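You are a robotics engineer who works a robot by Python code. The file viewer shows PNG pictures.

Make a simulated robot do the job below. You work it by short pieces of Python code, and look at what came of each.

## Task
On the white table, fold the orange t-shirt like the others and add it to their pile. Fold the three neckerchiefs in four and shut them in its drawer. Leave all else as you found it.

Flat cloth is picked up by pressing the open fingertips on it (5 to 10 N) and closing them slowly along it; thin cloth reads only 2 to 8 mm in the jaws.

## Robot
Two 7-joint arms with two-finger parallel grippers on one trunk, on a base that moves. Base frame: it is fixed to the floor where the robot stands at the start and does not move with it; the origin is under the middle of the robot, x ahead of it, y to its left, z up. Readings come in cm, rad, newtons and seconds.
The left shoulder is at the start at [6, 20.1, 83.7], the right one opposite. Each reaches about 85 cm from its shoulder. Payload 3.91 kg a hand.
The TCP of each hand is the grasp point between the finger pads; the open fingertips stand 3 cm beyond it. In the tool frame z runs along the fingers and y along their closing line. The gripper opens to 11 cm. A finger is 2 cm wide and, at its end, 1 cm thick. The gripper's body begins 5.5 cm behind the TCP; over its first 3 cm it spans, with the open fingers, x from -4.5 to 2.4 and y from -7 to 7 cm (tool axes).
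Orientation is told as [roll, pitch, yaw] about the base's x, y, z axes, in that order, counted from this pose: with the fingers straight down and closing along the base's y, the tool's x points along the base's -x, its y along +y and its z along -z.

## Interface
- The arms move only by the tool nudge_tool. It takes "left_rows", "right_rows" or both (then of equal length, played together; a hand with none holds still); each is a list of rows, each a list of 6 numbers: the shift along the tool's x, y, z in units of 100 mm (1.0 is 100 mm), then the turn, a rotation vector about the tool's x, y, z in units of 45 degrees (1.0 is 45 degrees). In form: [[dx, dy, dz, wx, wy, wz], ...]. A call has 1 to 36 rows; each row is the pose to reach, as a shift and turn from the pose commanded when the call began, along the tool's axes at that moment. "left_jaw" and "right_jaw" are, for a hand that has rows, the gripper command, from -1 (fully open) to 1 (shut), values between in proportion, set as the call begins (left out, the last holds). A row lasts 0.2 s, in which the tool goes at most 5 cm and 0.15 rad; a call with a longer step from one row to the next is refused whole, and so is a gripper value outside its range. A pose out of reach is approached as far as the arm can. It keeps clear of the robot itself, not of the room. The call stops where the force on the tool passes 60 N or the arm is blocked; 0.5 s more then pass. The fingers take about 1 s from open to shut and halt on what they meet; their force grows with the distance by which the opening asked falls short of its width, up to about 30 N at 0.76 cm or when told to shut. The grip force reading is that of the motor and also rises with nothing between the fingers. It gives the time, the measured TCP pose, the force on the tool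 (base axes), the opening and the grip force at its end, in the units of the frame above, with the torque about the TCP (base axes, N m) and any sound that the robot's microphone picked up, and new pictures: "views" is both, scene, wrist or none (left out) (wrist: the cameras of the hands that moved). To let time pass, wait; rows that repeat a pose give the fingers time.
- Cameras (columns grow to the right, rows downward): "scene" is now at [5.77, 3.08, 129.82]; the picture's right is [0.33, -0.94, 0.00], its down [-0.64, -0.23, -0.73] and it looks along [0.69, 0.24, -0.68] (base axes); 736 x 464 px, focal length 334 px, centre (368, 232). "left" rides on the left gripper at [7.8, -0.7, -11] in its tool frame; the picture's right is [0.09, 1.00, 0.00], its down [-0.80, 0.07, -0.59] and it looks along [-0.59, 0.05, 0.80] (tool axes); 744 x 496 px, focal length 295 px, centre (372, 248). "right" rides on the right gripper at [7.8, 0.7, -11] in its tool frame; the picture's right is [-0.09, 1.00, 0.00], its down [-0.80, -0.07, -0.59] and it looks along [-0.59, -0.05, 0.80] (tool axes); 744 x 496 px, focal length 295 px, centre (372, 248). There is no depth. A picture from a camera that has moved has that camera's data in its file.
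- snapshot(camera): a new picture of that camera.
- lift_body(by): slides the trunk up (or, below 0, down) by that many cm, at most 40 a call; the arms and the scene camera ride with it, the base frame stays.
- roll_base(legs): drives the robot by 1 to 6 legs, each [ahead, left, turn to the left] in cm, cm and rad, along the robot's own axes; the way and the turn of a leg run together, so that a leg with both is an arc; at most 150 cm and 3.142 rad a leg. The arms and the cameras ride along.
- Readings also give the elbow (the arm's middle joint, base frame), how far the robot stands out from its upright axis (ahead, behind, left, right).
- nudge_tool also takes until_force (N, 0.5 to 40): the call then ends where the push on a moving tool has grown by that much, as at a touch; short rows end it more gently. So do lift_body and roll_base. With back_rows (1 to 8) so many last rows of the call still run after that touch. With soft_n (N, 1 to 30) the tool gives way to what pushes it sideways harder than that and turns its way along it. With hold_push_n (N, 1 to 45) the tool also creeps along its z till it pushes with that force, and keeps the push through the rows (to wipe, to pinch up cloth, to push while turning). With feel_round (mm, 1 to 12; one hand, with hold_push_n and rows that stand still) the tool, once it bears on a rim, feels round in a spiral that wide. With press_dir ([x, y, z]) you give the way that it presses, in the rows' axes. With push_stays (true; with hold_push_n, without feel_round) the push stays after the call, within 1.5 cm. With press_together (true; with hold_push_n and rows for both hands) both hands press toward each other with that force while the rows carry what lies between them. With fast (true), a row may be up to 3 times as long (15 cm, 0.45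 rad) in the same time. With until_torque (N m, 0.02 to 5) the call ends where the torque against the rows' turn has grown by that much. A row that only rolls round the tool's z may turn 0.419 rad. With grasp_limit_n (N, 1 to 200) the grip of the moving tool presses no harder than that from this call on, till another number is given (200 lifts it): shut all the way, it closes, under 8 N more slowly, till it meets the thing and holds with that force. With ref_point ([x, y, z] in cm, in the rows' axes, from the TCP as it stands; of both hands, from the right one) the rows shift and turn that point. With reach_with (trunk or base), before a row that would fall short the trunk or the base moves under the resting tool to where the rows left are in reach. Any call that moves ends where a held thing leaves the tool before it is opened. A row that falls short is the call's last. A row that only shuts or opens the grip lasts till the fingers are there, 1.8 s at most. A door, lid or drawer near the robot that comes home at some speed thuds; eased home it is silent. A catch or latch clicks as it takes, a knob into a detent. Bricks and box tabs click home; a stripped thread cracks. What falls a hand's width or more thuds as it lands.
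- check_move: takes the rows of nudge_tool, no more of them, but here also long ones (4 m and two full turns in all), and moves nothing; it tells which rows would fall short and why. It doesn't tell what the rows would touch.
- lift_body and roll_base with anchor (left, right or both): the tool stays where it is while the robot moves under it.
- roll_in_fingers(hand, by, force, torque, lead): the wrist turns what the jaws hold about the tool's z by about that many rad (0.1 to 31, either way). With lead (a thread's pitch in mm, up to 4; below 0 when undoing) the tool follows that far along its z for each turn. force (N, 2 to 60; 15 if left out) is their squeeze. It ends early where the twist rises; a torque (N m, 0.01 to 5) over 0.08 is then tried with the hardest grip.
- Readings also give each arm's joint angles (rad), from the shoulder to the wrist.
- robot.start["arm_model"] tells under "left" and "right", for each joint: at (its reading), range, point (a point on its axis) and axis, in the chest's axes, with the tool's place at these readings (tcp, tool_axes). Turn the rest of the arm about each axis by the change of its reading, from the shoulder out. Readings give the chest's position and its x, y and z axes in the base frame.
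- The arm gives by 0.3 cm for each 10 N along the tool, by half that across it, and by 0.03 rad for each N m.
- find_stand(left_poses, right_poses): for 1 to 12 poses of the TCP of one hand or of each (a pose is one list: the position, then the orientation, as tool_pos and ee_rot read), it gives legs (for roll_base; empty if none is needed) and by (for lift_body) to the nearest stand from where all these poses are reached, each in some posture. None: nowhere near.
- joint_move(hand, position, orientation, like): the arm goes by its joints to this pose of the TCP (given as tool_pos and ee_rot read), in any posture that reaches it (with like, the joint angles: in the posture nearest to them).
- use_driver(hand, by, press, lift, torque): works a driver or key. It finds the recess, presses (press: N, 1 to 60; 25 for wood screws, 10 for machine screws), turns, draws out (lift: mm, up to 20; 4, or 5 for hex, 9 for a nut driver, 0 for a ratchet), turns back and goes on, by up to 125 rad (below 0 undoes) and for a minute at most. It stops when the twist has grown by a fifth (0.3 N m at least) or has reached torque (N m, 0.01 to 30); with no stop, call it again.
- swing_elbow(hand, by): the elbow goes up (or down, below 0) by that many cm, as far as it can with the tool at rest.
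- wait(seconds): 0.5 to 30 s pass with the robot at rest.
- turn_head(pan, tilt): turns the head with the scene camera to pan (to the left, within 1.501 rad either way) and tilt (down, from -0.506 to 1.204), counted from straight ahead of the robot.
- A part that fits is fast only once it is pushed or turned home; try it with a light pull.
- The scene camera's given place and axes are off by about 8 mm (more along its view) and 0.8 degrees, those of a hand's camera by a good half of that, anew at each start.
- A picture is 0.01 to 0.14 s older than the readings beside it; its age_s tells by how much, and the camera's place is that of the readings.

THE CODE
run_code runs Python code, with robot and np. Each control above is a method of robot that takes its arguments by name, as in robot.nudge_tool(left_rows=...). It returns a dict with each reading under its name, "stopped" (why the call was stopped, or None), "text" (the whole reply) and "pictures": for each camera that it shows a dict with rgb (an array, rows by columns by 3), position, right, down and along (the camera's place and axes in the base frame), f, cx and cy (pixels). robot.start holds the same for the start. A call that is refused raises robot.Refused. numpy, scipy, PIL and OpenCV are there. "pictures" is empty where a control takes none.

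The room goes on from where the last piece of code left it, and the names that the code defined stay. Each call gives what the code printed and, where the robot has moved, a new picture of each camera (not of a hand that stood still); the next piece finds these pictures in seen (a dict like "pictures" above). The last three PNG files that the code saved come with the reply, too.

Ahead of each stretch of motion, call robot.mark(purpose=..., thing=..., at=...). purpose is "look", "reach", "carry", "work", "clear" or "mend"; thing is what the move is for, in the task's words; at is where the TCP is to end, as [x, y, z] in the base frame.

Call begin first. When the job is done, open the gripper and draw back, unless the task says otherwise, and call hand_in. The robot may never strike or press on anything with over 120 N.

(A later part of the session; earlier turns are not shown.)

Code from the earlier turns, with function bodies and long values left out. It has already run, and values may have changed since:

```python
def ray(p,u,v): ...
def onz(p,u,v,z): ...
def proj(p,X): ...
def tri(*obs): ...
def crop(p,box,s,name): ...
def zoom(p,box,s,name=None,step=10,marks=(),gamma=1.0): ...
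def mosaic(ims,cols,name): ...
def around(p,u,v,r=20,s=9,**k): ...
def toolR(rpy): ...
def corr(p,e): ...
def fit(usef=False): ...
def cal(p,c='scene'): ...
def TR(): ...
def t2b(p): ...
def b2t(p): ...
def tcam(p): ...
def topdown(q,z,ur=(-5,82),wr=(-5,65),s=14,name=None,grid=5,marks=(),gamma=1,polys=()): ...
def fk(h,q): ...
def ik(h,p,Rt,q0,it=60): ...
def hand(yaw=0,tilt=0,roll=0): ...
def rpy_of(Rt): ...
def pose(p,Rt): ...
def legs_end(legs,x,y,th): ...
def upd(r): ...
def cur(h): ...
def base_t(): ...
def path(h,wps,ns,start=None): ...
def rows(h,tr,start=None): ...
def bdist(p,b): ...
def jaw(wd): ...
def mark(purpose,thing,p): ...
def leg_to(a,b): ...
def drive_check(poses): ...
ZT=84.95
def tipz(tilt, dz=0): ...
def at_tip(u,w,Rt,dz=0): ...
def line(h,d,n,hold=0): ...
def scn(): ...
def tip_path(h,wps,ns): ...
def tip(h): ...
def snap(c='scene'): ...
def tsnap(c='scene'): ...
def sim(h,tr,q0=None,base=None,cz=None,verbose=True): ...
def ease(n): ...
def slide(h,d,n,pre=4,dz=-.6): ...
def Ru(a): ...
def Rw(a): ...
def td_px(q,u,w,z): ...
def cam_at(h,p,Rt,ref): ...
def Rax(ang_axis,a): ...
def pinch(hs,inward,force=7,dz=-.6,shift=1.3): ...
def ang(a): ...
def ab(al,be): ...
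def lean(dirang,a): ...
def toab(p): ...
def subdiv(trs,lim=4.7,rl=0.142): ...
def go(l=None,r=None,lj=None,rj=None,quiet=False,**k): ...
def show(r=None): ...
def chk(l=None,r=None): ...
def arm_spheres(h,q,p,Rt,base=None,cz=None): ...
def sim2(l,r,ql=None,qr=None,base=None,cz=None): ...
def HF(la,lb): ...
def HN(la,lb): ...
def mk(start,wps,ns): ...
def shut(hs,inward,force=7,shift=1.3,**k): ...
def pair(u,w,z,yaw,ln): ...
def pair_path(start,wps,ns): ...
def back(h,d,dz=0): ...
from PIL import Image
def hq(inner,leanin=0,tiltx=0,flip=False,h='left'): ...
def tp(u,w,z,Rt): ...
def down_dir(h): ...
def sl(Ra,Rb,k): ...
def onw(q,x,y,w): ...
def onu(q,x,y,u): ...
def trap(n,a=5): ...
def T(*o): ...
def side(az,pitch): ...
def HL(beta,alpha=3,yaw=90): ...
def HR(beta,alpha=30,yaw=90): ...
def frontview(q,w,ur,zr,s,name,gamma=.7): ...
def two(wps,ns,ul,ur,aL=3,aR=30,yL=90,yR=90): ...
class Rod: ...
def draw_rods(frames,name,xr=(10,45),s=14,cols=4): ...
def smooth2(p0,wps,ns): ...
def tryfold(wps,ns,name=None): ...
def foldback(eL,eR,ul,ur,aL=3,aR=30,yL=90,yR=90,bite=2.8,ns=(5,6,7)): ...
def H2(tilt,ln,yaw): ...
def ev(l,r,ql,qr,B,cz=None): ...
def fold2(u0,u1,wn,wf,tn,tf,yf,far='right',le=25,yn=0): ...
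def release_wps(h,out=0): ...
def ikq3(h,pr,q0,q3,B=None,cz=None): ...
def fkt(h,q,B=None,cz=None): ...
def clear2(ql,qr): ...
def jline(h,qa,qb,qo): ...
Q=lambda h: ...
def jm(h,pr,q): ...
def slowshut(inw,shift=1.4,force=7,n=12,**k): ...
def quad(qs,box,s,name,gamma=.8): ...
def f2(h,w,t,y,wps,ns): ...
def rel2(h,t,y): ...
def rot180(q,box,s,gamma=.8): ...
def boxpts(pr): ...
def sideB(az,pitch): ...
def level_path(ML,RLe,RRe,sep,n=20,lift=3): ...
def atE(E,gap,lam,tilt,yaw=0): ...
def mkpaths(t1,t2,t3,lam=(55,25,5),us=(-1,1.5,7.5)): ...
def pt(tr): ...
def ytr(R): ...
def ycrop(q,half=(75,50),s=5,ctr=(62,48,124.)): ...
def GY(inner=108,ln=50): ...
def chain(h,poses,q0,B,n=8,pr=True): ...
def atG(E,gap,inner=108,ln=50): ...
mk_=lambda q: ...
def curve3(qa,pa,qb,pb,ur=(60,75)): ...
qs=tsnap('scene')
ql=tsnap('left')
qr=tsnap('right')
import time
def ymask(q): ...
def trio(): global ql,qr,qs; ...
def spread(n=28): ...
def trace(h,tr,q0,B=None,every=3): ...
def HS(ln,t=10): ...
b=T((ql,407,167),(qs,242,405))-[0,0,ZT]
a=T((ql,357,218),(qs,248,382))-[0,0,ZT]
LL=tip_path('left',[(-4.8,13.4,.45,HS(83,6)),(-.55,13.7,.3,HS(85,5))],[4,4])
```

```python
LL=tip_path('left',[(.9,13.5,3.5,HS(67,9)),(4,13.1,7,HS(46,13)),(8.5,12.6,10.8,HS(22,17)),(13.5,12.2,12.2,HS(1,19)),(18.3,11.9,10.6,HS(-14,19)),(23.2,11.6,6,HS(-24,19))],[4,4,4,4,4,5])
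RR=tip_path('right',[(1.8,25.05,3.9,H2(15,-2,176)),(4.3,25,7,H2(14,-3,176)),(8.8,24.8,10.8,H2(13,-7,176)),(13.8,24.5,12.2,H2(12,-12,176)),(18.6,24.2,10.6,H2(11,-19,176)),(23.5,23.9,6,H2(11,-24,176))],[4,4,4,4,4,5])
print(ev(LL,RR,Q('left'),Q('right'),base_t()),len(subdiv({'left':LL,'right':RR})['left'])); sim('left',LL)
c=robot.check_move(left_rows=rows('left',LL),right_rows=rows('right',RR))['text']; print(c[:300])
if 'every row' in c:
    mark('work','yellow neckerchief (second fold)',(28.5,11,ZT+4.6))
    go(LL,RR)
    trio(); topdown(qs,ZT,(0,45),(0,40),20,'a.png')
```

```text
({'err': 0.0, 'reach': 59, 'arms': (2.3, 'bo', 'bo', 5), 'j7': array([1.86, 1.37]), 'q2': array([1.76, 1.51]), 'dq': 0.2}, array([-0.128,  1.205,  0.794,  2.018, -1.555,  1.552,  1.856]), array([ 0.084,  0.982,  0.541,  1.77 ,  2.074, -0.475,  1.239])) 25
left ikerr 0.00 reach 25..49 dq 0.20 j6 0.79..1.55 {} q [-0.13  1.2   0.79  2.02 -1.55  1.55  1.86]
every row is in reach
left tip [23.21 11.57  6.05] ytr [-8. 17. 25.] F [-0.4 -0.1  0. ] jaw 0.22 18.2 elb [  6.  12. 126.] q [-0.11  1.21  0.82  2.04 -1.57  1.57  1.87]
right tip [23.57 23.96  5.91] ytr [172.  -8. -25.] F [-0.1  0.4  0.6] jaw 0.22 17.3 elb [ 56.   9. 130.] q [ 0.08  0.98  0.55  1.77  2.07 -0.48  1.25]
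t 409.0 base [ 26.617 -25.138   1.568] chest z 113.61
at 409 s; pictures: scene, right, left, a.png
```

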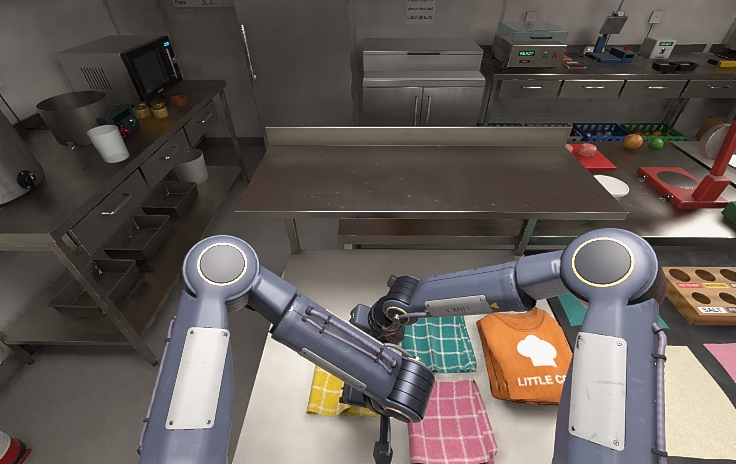

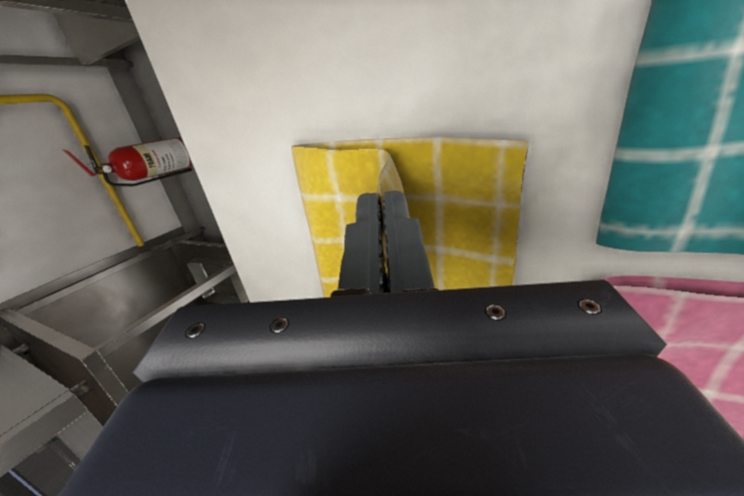

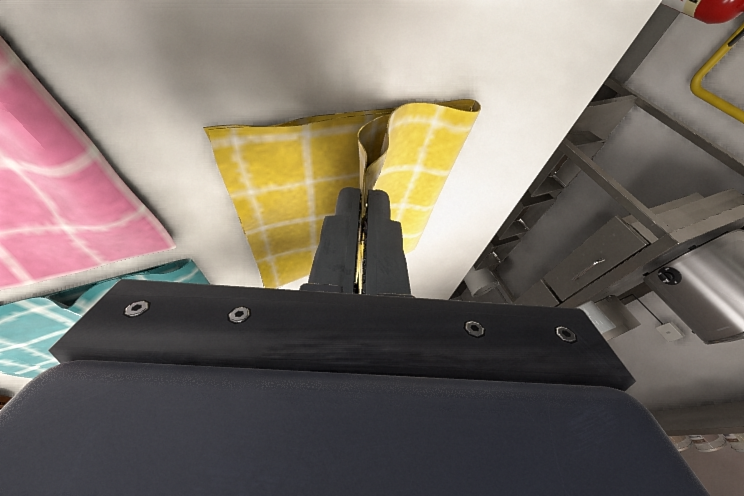

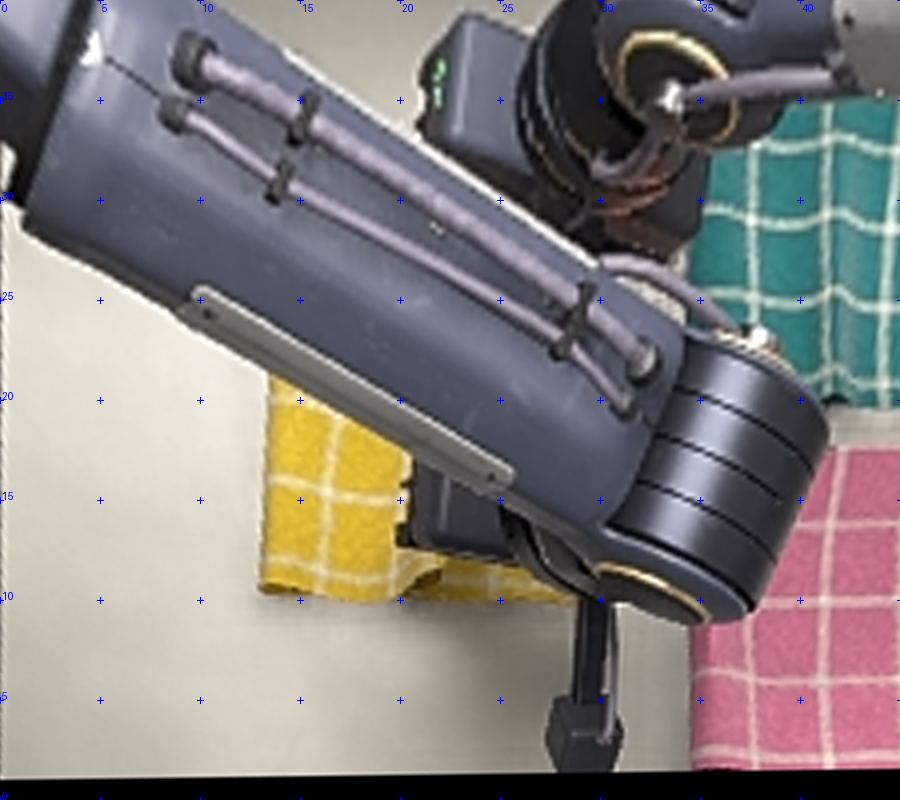

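```python
print('L corner',onz(ql,204,128,ZT+.2).round(1),'fold',onz(ql,480,108,ZT+.5).round(1))
print('R corner',onz(qr,528,142,ZT+.2).round(1),'fold',onz(qr,292,147,ZT+.4).round(1))
a=zoom(ql,(320,85,440,260),5,None,step=20,gamma=.7); b=zoom(qr,(320,125,440,300),5,None,step=20,gamma=.7)
M=Image.new('RGB',(1200,875)); M.paste(a,(0,0)); M.paste(b,(600,0)); M.save('a.png')
```

```text
L corner [29.9  9.9 85.2] fold [12.6 11.1 85.4]
R corner [30.3 25.7 85.2] fold [13.7 27.  85.4]
at 409 s; pictures: a.png
```

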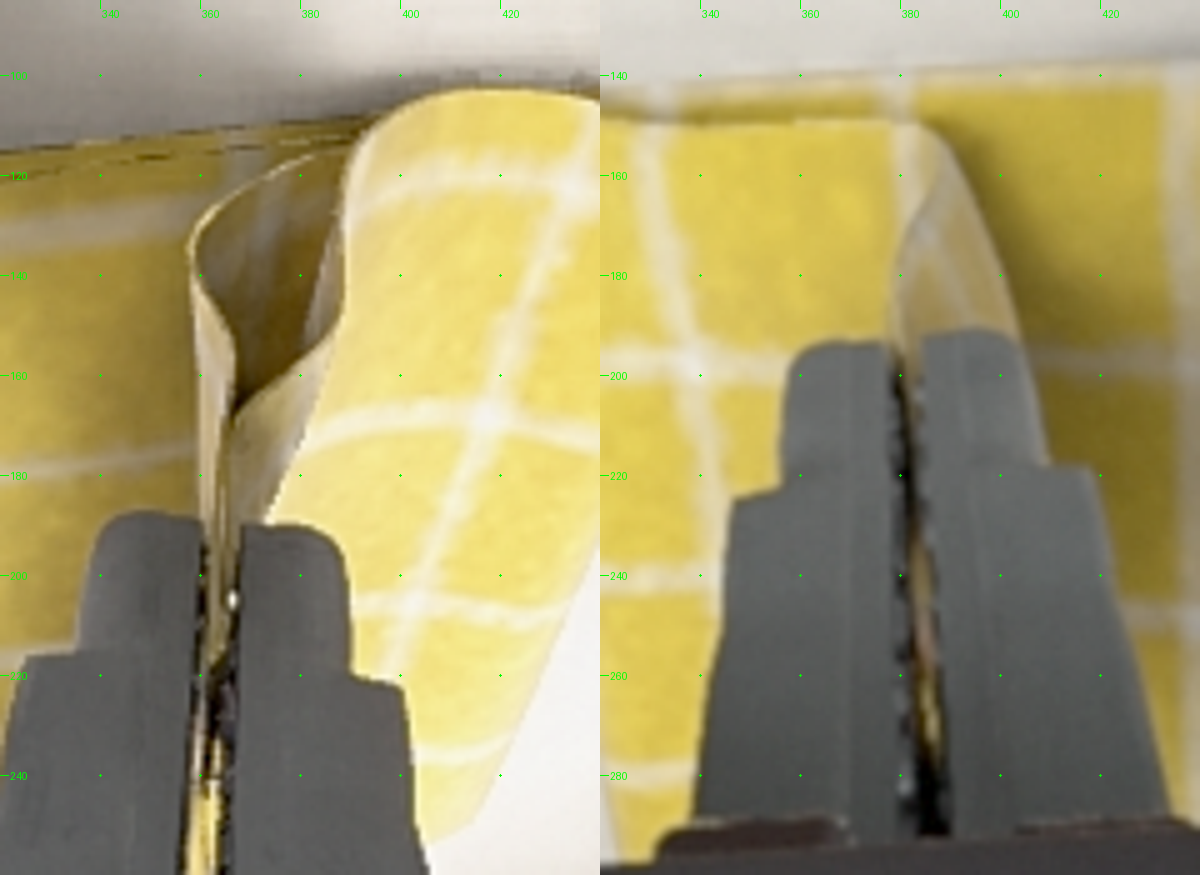

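```python
LL=tip_path('left',[(25.6,11.5,3.6,H2(19,-25,0)),(27.3,11.35,1.9,H2(19,-26,0))],[3,4])
RR=tip_path('right',[(26.0,23.85,3.6,H2(11,-25,176)),(27.7,23.75,1.9,H2(11,-26,176))],[3,4])
print(ev(LL,RR,Q('left'),Q('right'),base_t())[0])
go(LL,RR)
trio(); quad([ql,qr],(250,100,600,300),2.3,'b.png',gamma=.7)
def rel3(h,t,y):
    u,w,z=tip(h); return tip_path(h,[(u+.4,w,z+.35,H2(t,-26,y)),(u+1.6,w,z+.45,H2(t,-26,y)),(u+4.3,w,z+1.2,H2(t,-22,y)),(u+5.5,w-.5,z+5,H2(t,-10,y))],[2,2,3,4])
LL=rel3('left',19,0); RR=rel3('right',11,176)
mark('clear','yellow neckerchief',LL[-1][0])
go(LL,RR,lj=jaw(2.0),rj=jaw(2.0))
trio(); topdown(qs,ZT,(0,45),(0,40),20,'a.png')
```

```text
{'err': 0.0, 'reach': 41, 'arms': (4.2, 'bo', 'bo', 1), 'j7': array([1.89, 1.22]), 'q2': array([1.38, 1.02]), 'dq': 0.03}
left tip [27.33 11.37  1.87] ytr [-8. 17. 27.] F [-0.   0.1  0.2] jaw 0.22 18.4 elb [ 12.  13. 122.] q [-0.22  1.38  0.75  1.88 -1.61  1.59  1.9 ]
right tip [27.66 23.83  1.92] ytr [172.  -8. -27.] F [-0.5  0.2  0.5] jaw 0.22 17.5 elb [ 59.   9. 128.] q [ 0.2   1.02  0.5   1.82  2.   -0.35  1.19]
t 411.0 base [ 26.617 -25.138   1.568] chest z 113.72
left tip [32.78 10.83  6.84] ytr [-4. 19. 11.] F [ 0.1 -0.   0.3] jaw 2.04 0.1 elb [  9.  13. 125.] q [-0.19  1.27  0.92  1.93 -1.58  1.48  1.94]
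right tip [33.2  23.31  6.98] ytr [174. -10. -11.] F [-0.2  0.2  0.3] jaw 2.0 0.0 elb [ 58.   5. 134.] q [ 0.12  0.83  0.5   1.86  2.05 -0.65  1.19]
t 413.7 base [ 26.617 -25.138   1.568] chest z 113.61
at 414 s; pictures: scene, right, left, b.png, a.png
```

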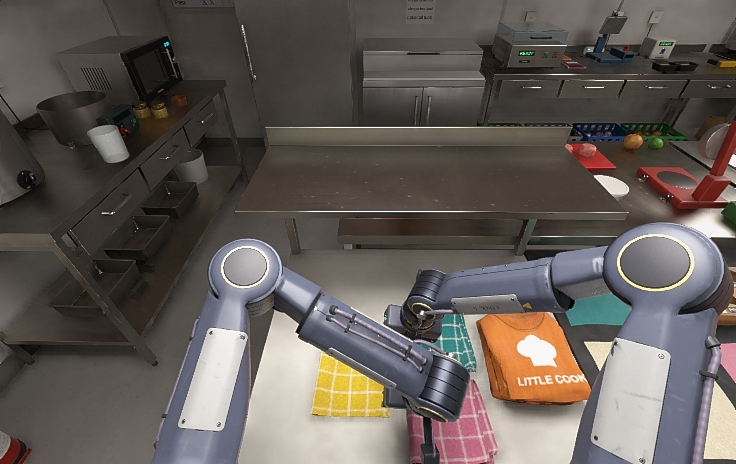

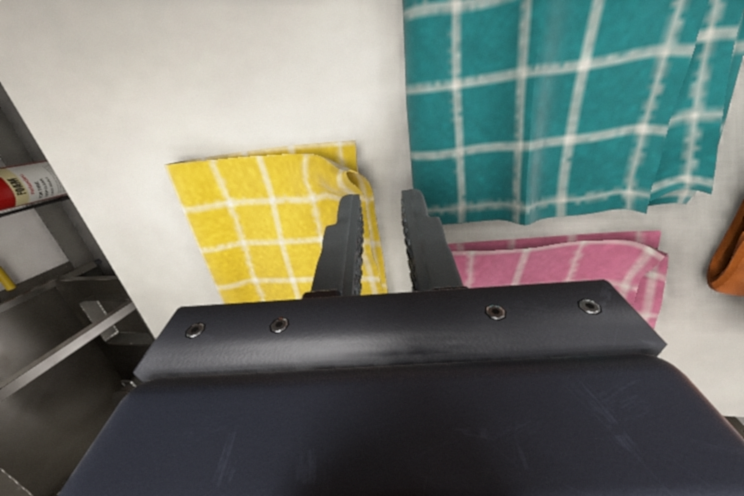

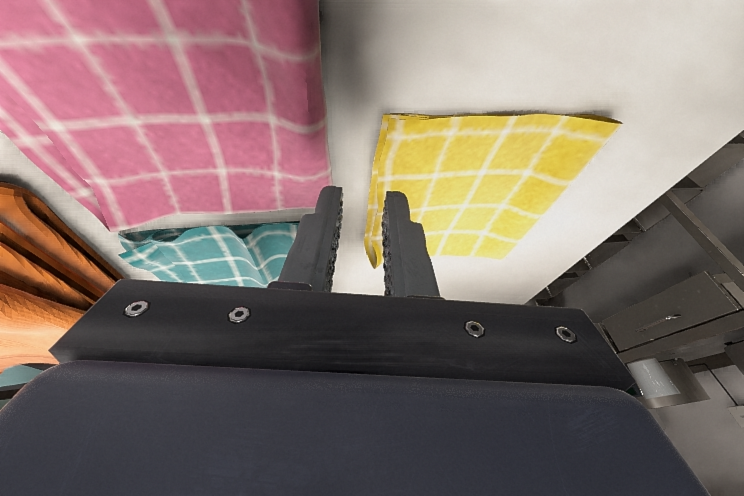

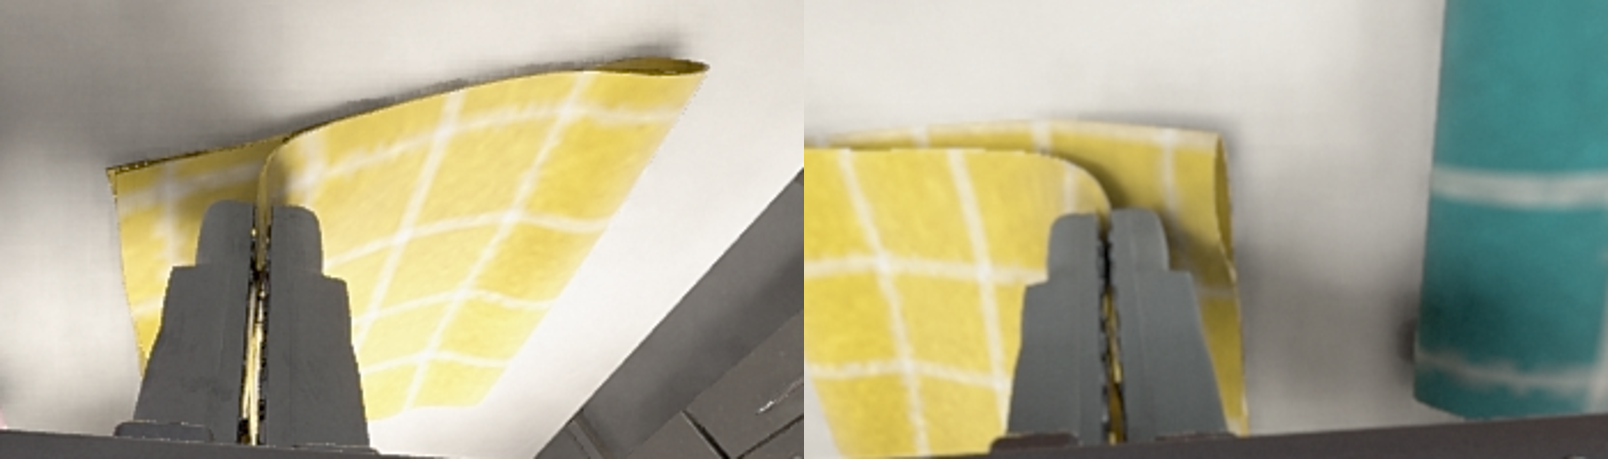

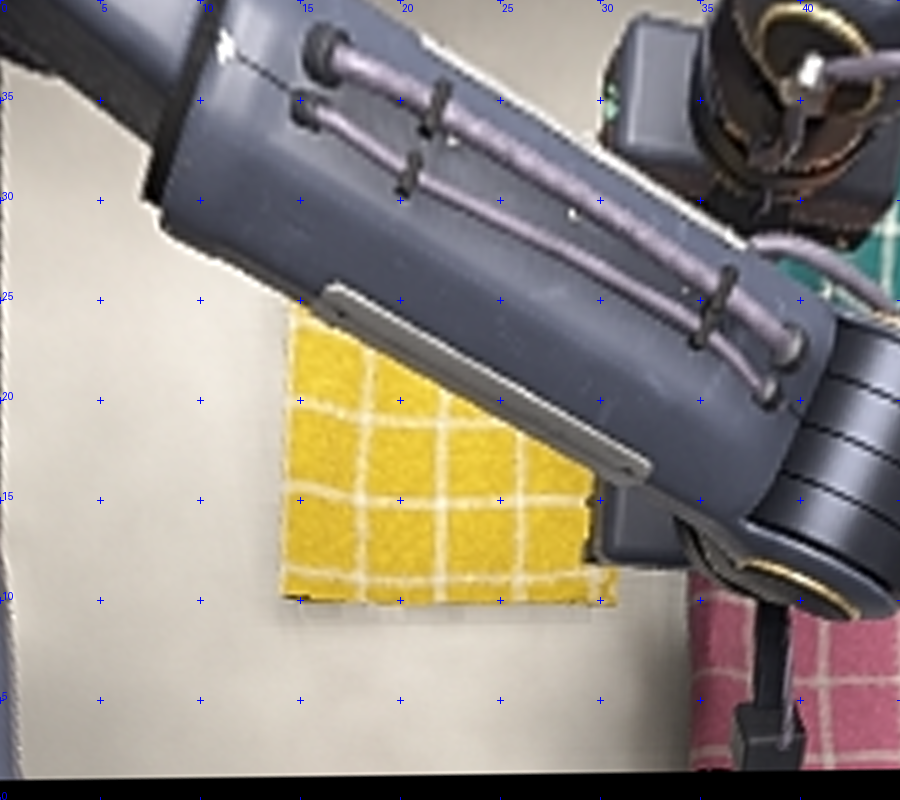

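```python
B3=(26.6,-56.5,1.5708); BAR=np.array([38,-2.5,77.7])
def atBar(w,b,yaw,dep=1.6,back=0):
    R=Ru(b)@hand(yaw); return tp(*(np.array([BAR[0],w,BAR[2]])+R[:,2]*(dep-back)),R)
for yaw in (90,270):
    print('=== yaw',yaw)
    q=chain('right',[('a',tp(48,21,100,H2(15,-8,176+(yaw-176)*.3))),('wait',tp(52,14,106,Ru(32)@hand(176+(yaw-176)*.85)))],Q('right'),base_t())
    q=chain('right',[('pre',atBar(-2.5,42,yaw,back=6)),('grip',atBar(-2.5,42,yaw)),('half',atBar(-15,22,yaw)),('end',atBar(-28.5,2,yaw))],q,B3)
    for y2 in (0,180):
        yy=y2 if yaw==90 else (360 if y2==0 else 180)
        q2=chain('right',[('up',tp(39,-22,95,Ru(8)@hand((yaw+yy)/2))),('pink%d'%y2,tp(36.5,9.7,86,H2(12,7,yy))),('lay',tp(44,-12,73,H2(3,10,yy)))],q,B3)
print('left')
q=chain('left',[('teal',tp(36,28,86,H2(5,7,0))),('lift',tp(38,22,107,H2(12,0,0)))],Q('left'),base_t())
q=chain('left',[('over',tp(40,-12,92,H2(3,0,0))),('lay',tp(25,-12,73,H2(3,10,0))),('up',tp(22,-12,92,H2(10,5,0))),('yellow',tp(16,18,86,H2(22,7,0)))],q,B3)
```

```text
=== yaw 90
a err 0.00 [ 0.52  0.42  0.61  1.98  2.38 -0.67  1.07] elb [ 64.  -7. 140.] reach 36
wait err 0.00 [ 0.57 -0.09  0.51  2.36  2.42 -0.35  1.82] elb [ 57. -22. 146.] reach 25
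pre err 0.46 [ 0.86  1.76  1.05  2.03  0.34 -1.39  2.97] elb [ 68. -29.  99.] reach 34
grip err 0.00 [ 0.83  1.81  1.02  1.83  0.3  -1.23  2.94] elb [ 67. -28.  98.] reach 40
half err 0.00 [ 0.89  1.78  1.02  2.09  0.64 -1.49  2.94] elb [ 68. -30.  98.] reach 33
end err 0.00 [ 1.03  1.93  1.02  2.29  0.85 -1.77  2.97] elb [ 68. -34.  93.] reach 27
up err 28.76 [ 0.64  1.81  1.78  2.37  1.26 -1.98  2.97] elb [ 63. -24. 100.] reach 25
pink0 err 28.64 [ 0.01  2.03  2.54  0.98 -0.15 -1.86  2.97] elb [ 42. -20. 100.] reach 57
lay err 53.93 [ 0.4   2.03  1.55  2.26 -1.18 -1.98  2.97] elb [ 53. -23.  96.] reach 28
up err 0.00 [ 0.72  1.56  1.63  2.29  1.47 -1.95  2.3 ] elb [ 68. -25. 107.] reach 27
pink180 err 0.00 [ 0.28  1.63  1.33  0.99  1.16 -1.5   0.74] elb [ 55. -18. 109.] reach 57
lay err 0.00 [ 0.8   1.73  1.08  1.74  1.01 -1.56  1.1 ] elb [ 67. -27. 100.] reach 42
=== yaw 270
a err 0.00 [ 0.67  0.48  0.79  1.98  2.26 -0.74  0.22] elb [ 66.  -7. 139.] reach 36
wait err 0.00 [ 0.96 -0.13  0.87  2.36  2.59 -0.31 -1.01] elb [ 55. -22. 146.] reach 25
pre err 0.00 [ 0.49  1.34  0.64  2.03  0.49 -1.14  0.4 ] elb [ 64. -22. 116.] reach 34
grip err 0.00 [ 0.48  1.44  0.59  1.83  0.45 -1.02  0.36] elb [ 63. -21. 112.] reach 40
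half err 0.00 [ 0.49  1.35  0.61  2.09  0.81 -1.05  0.3 ] elb [ 64. -22. 115.] reach 33
end err 0.00 [ 0.5   1.36  0.6   2.29  1.08 -1.07  0.3 ] elb [ 64. -22. 115.] reach 27
up err 0.00 [ 0.51  0.74  1.04  2.29  1.82 -1.05 -0.91] elb [ 66. -31. 133.] reach 27
pink0 err 0.00 [ 0.15  1.4   0.8   0.99  1.66 -1.22 -2.36] elb [ 53. -18. 117.] reach 57
lay err 0.00 [ 0.46  1.35  0.58  1.74  1.39 -1.05 -1.83] elb [ 63. -21. 116.] reach 42
up err 0.00 [ 0.59  0.86  1.16  2.29  1.76 -1.18  0.7 ] elb [ 68. -29. 130.] reach 27
pink180 err 0.00 [ 0.17  1.41  0.85  0.99  1.62 -1.25  0.78] elb [ 54. -18. 117.] reach 57
lay err 0.00 [ 0.49  1.38  0.63  1.74  1.35 -1.09  1.3 ] elb [ 64. -21. 114.] reach 42
left
teal err 0.00 [ 0.03  1.5   0.98  1.26 -1.48  1.22  1.2 ] elb [  5.  14. 116.] reach 53
lift err 0.00 [-0.19  1.15  1.13  1.35 -1.32  1.57  1.37] elb [  7.  11. 129.] reach 51
over err 0.00 [-0.15  1.41  1.01  1.38 -1.38  1.4   1.43] elb [ 10. -18. 120.] reach 50
lay err 0.00 [ 0.4   1.54  0.76  1.67 -1.75  0.92  1.36] elb [ -6. -19. 110.] reach 44
up err 0.00 [ 0.38  1.1   1.02  1.93 -1.5   1.16  1.42] elb [ -9. -23. 124.] reach 37
yellow err 0.00 [ 0.23  1.51  0.99  0.75 -1.5   1.01  0.56] elb [ -1. -18. 113.] reach 61
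at 414 s; pictures: none, as the robot has not moved
```

```python
RT=H2(5,7,0)
LL=tip_path('left',[(33.3,13,7.5,H2(17,-6,0)),(35.8,26,5.5,H2(7,5,0)),(36,27.8,3.6,RT)],[5,8,3])
RR=path('right',[tp(46,23,99,H2(13,-9,195)),tp(52,14,106,Ru(32)@hand(256))],[5,11])
sim2(LL,RR); print(len(subdiv({'left':LL,'right':RR})['left']))
c=robot.check_move(left_rows=rows('left',LL),right_rows=rows('right',RR))['text']; print(c[:300])
if 'every row' in c:
    mark('reach','teal neckerchief',LL[-1][0])
    go(LL,RR,lj=jaw(4.2),rj=jaw(2.6))
    trio(); topdown(qs,ZT,(5,60),(0,42),18,'a.png'); topdown(ql,ZT,(28,44),(18,38),45,'b.png',grid=1)
```

```text
left ikerr 0.00 reach 38..52 dq 0.08 j6 1.26..1.47 {} q [ 0.02  1.46  1.01  1.27 -1.45  1.26  1.21]
right ikerr 0.00 reach 25..38 dq 0.28 j6 -0.79..-0.31 {} q [ 1.   -0.13  0.91  2.36  2.61 -0.31 -1.03]
arms (2.8, 'bo', 'bo', 5) j7 [ 1.21 -1.03] [1.92 1.  ]
16
every row is in reach
left tip [36.01 27.85  3.64] ytr [ 1.  5. -7.] F [ 0.1 -0.3  0.2] jaw 4.22 0.0 elb [  4.  14. 117.] q [ 0.04  1.45  1.01  1.3  -1.46  1.25  1.22]
right tip [51.84 13.9  21.15] ytr [-102.   -7.   31.] F [-0.1  0.4  0.2] jaw 2.63 0.1 elb [ 55. -22. 146.] q [ 0.89 -0.14  0.84  2.38  2.52 -0.32 -0.91]
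t 417.4 base [ 26.617 -25.138   1.568] chest z 113.72
at 417 s; pictures: scene, right, left, a.png, b.png
```

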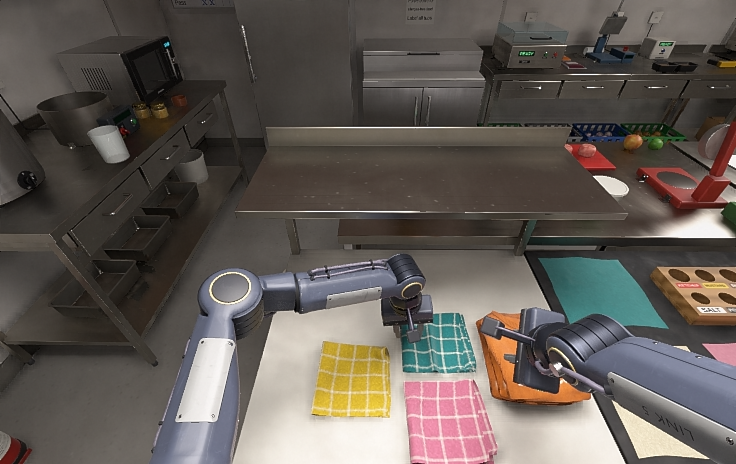

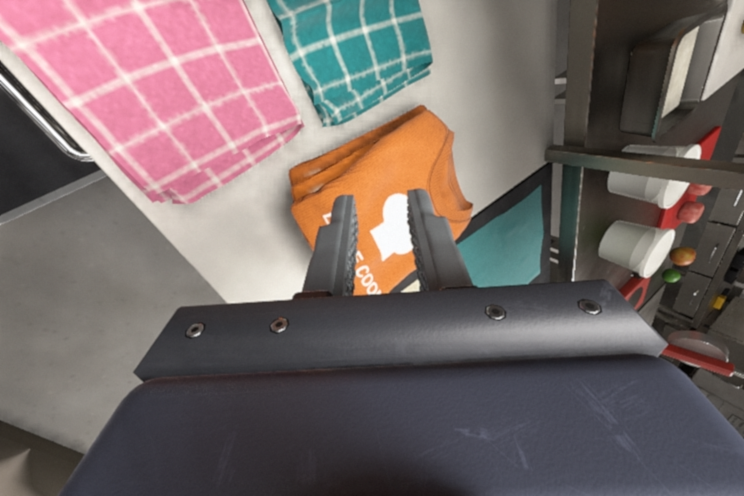

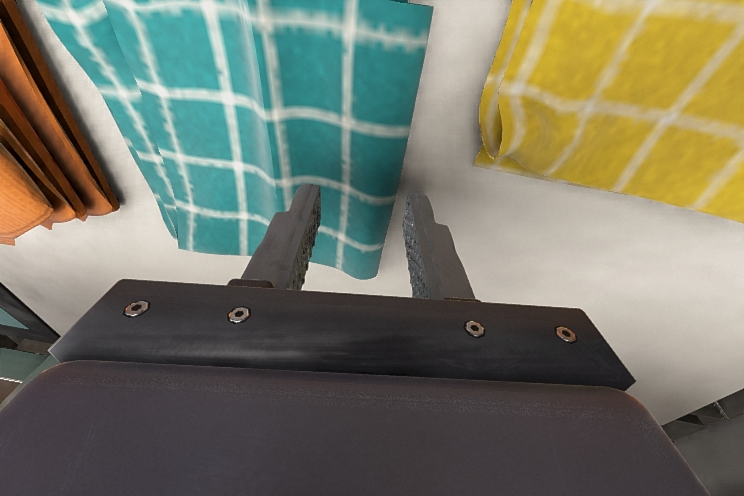

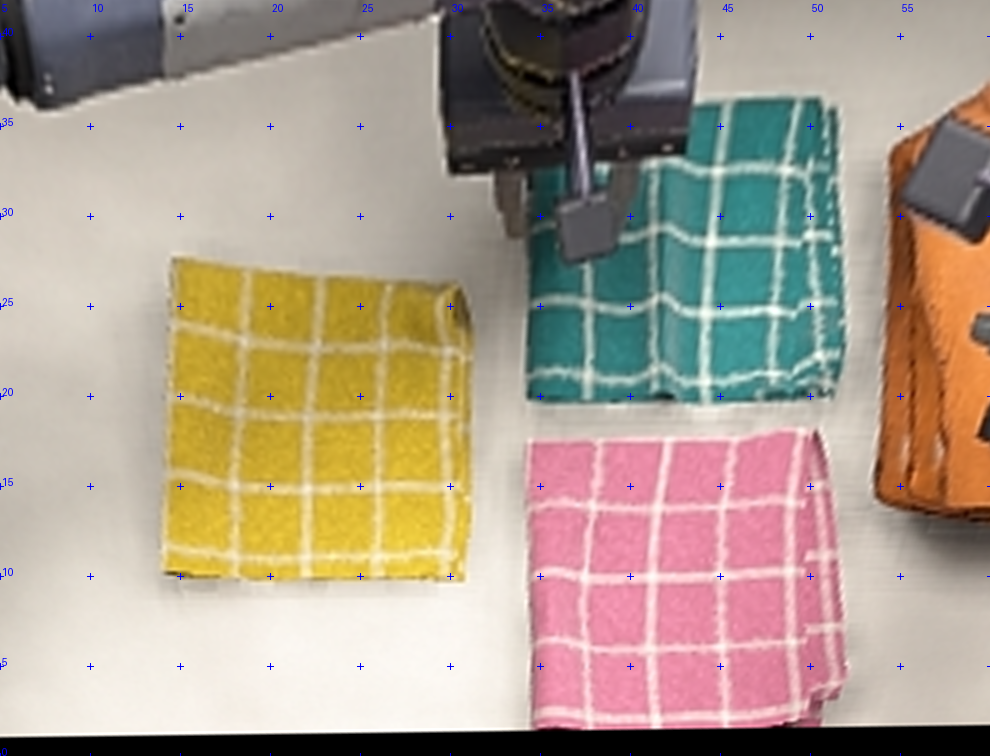

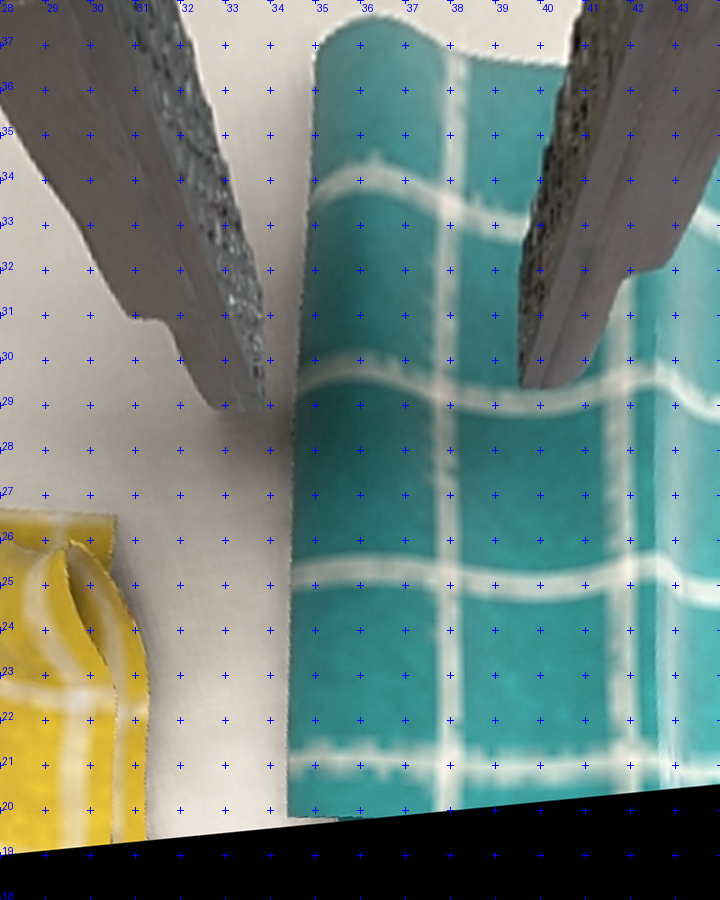

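```python
mark('reach','teal neckerchief',(35.6,27.7,ZT+3.5))
go(tip_path('left',[(36,27.9,1.15,RT)],[3]),None,quiet=True)
go(line('left',[0,0,-.5],1,4),None,hold_push_n=7,press_dir=down_dir('left'))
a=tsnap('left')
go(line('left',[.3,0,0],1,12),None,lj=1,hold_push_n=7,press_dir=down_dir('left'),grasp_limit_n=7.5)
trio(); quad([a,ql],(230,60,480,290),3.2,'a.png',gamma=.7)
```

```text
left tip [35.97 27.81  0.54] ytr [ 0.  5. -7.] F [-0.7 -2.8  5.6] jaw 4.25 0.3 elb [  5.  15. 115.] q [ 0.04  1.5   0.99  1.27 -1.48  1.22  1.2 ]
right tip [51.8  13.93 21.13] ytr [-102.   -7.   31.] F [-0.2  0.5  0. ] jaw 2.63 0.1 elb [ 55. -22. 146.] q [ 0.89 -0.13  0.84  2.38  2.52 -0.33 -0.91]
t 419.6 base [ 26.613 -25.147   1.568] chest z 113.63
left tip [36.23 27.9   0.34] ytr [ 0.  5. -7.] F [-0.9  0.1  5.8] jaw 0.33 2.8 elb [  5.  15. 115.] q [ 0.04  1.5   0.98  1.27 -1.48  1.21  1.21]
right tip [51.8  13.93 21.14] ytr [-102.   -7.   31.] F [-0.3  0.9  0.2] jaw 2.63 0.0 elb [ 55. -22. 146.] q [ 0.89 -0.14  0.84  2.38  2.52 -0.33 -0.91]
t 422.7 base [ 26.617 -25.138   1.568] chest z 113.63
at 423 s; pictures: scene, left, a.png
```

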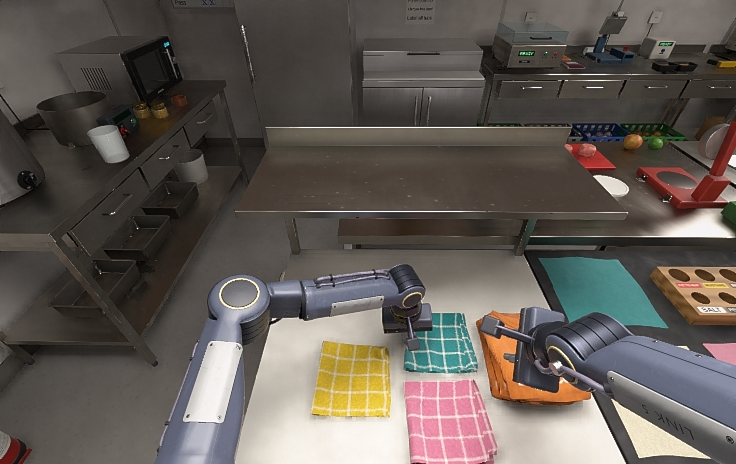

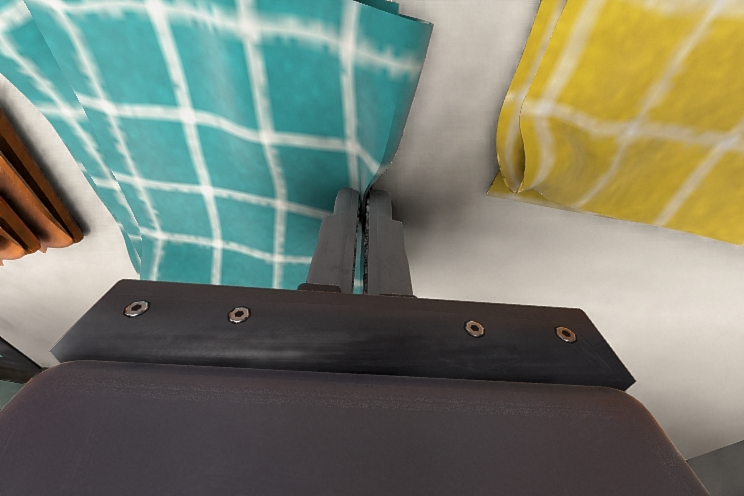

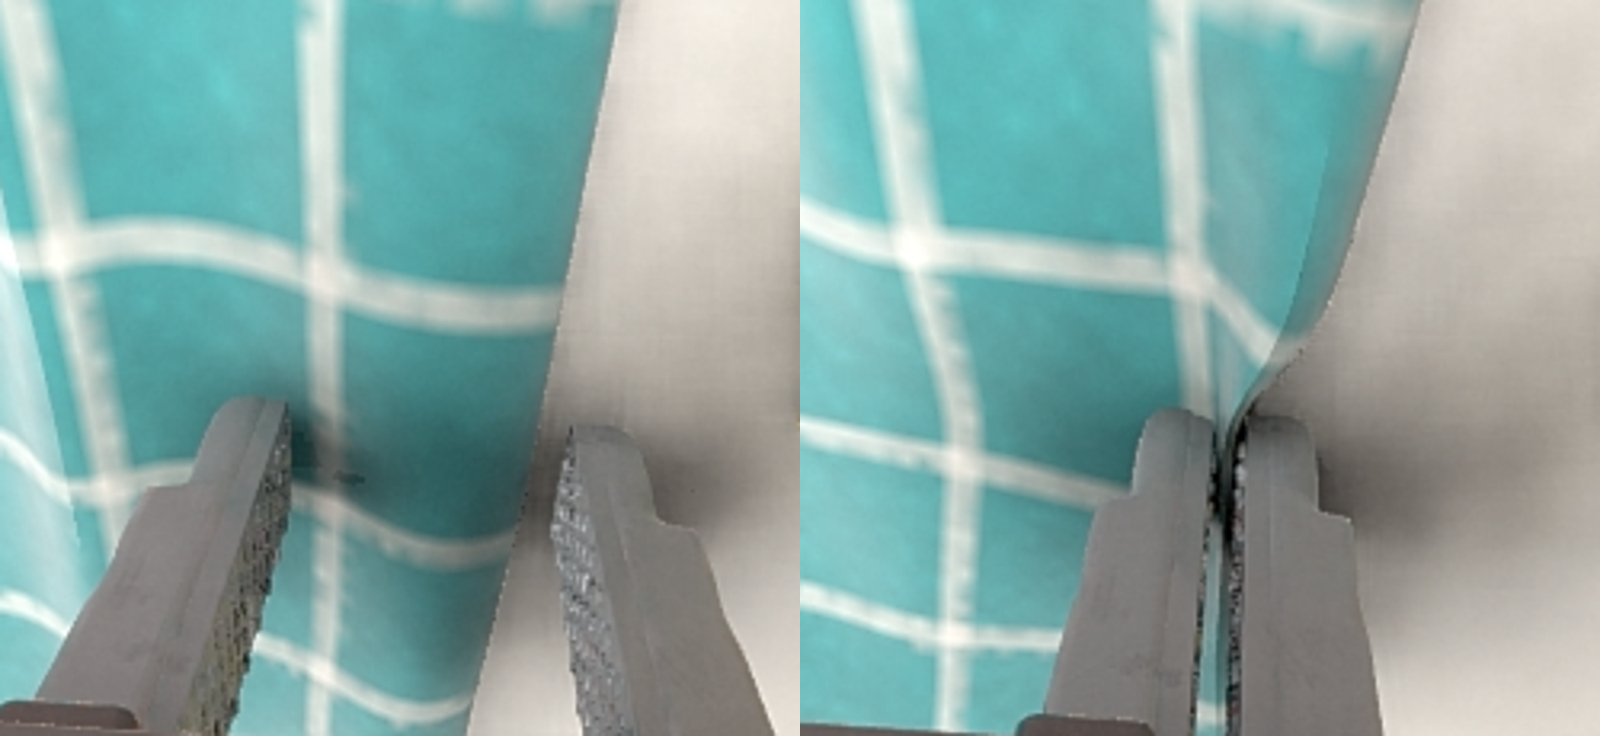

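```python
u,w,z=tip('left'); R_=cur('left')[1]
LL=[cur('left')]+tip_path('left',[(u+1.3,w-.1,5,H2(6,5,0)),(40.5,27,13.5,H2(10,2,0)),(38.5,24.5,23,H2(14,0,0))],[4,4,5])
sim2(LL,[cur('right')]*len(LL))
mark('carry','teal neckerchief',LL[-1][0])
go(LL,None,lj=1,grasp_limit_n=20)
trio(); zoom(qs,(360,250,500,400),6,'a.png',step=20,gamma=.7); Image.fromarray(qr['rgb']).save('b.png')
```

```text
left ikerr 0.00 reach 53..54 dq 0.04 j6 1.21..1.58 {} q [-0.22  1.16  1.11  1.26 -1.35  1.58  1.31]
right ikerr 0.00 reach 25..25 dq 0.01 j6 -0.33..-0.33 {} q [ 0.9  -0.12  0.83  2.37  2.51 -0.33 -0.92]
arms (1.3, 'cam', 'cam', 13) j7 [ 1.2  -0.92] [ 1.31 -0.92]
left tip [38.61 24.42 22.8 ] ytr [-0. 14.  0.] F [0.3 0.3 0. ] jaw 0.18 18.3 elb [  8.  11. 129.] q [-0.21  1.16  1.12  1.29 -1.35  1.58  1.32]
right tip [51.82 13.95 21.12] ytr [-102.   -7.   31.] F [-0.3  0.9  0.4] jaw 2.63 0.1 elb [ 55. -22. 146.] q [ 0.9  -0.13  0.85  2.38  2.51 -0.32 -0.9 ]
t 426.0 base [ 26.617 -25.138   1.568] chest z 113.72
at 426 s; pictures: scene, left, a.png, b.png
```

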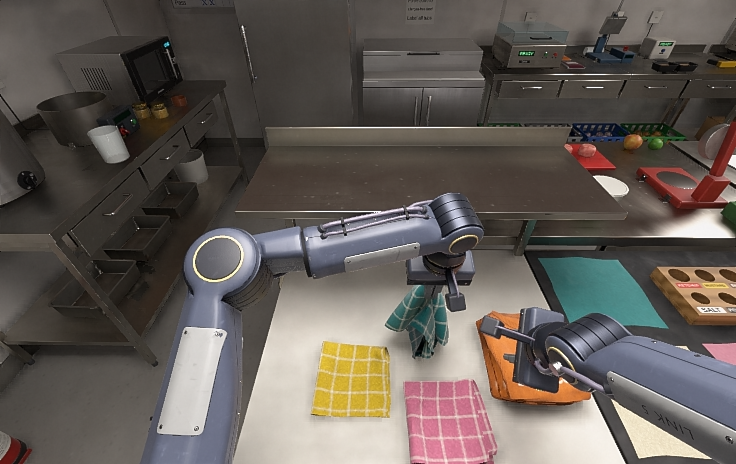

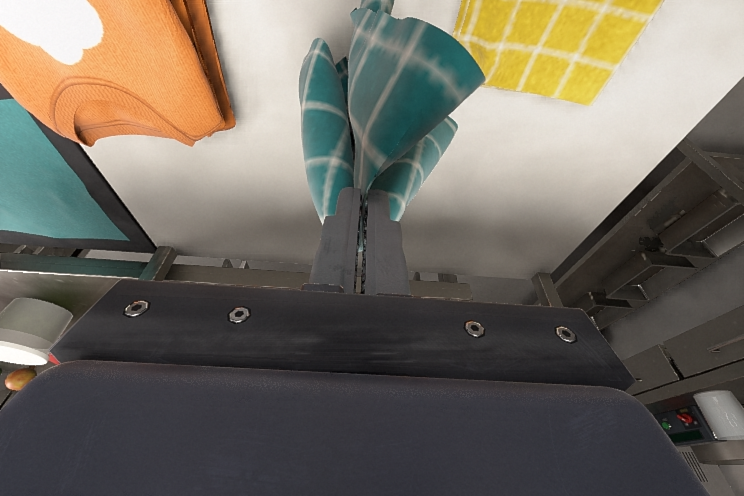

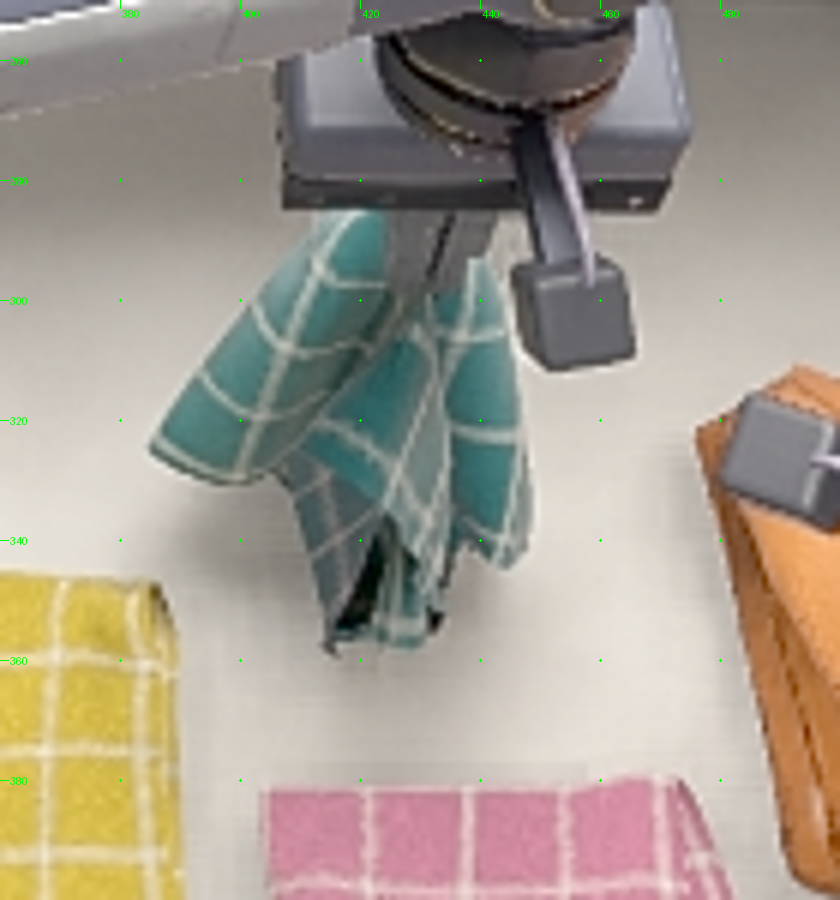

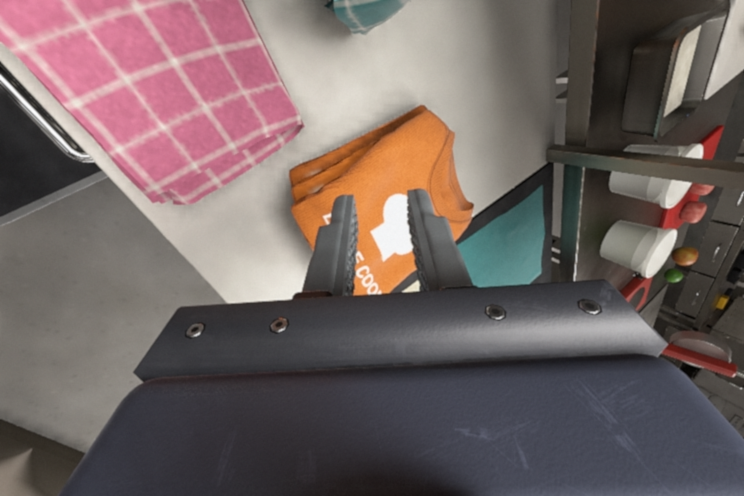

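```python
time.sleep(1); trio()
zoom(qs,(375,275,465,370),11,'a.png',step=10,gamma=.6); zoom(ql,(285,0,500,240),4.5,'b.png',step=20,gamma=.55); zoom(qr,(300,0,440,60),7,'c.png',step=20,gamma=.6)
```

```text
at 428 s; pictures: a.png, b.png, c.png
```

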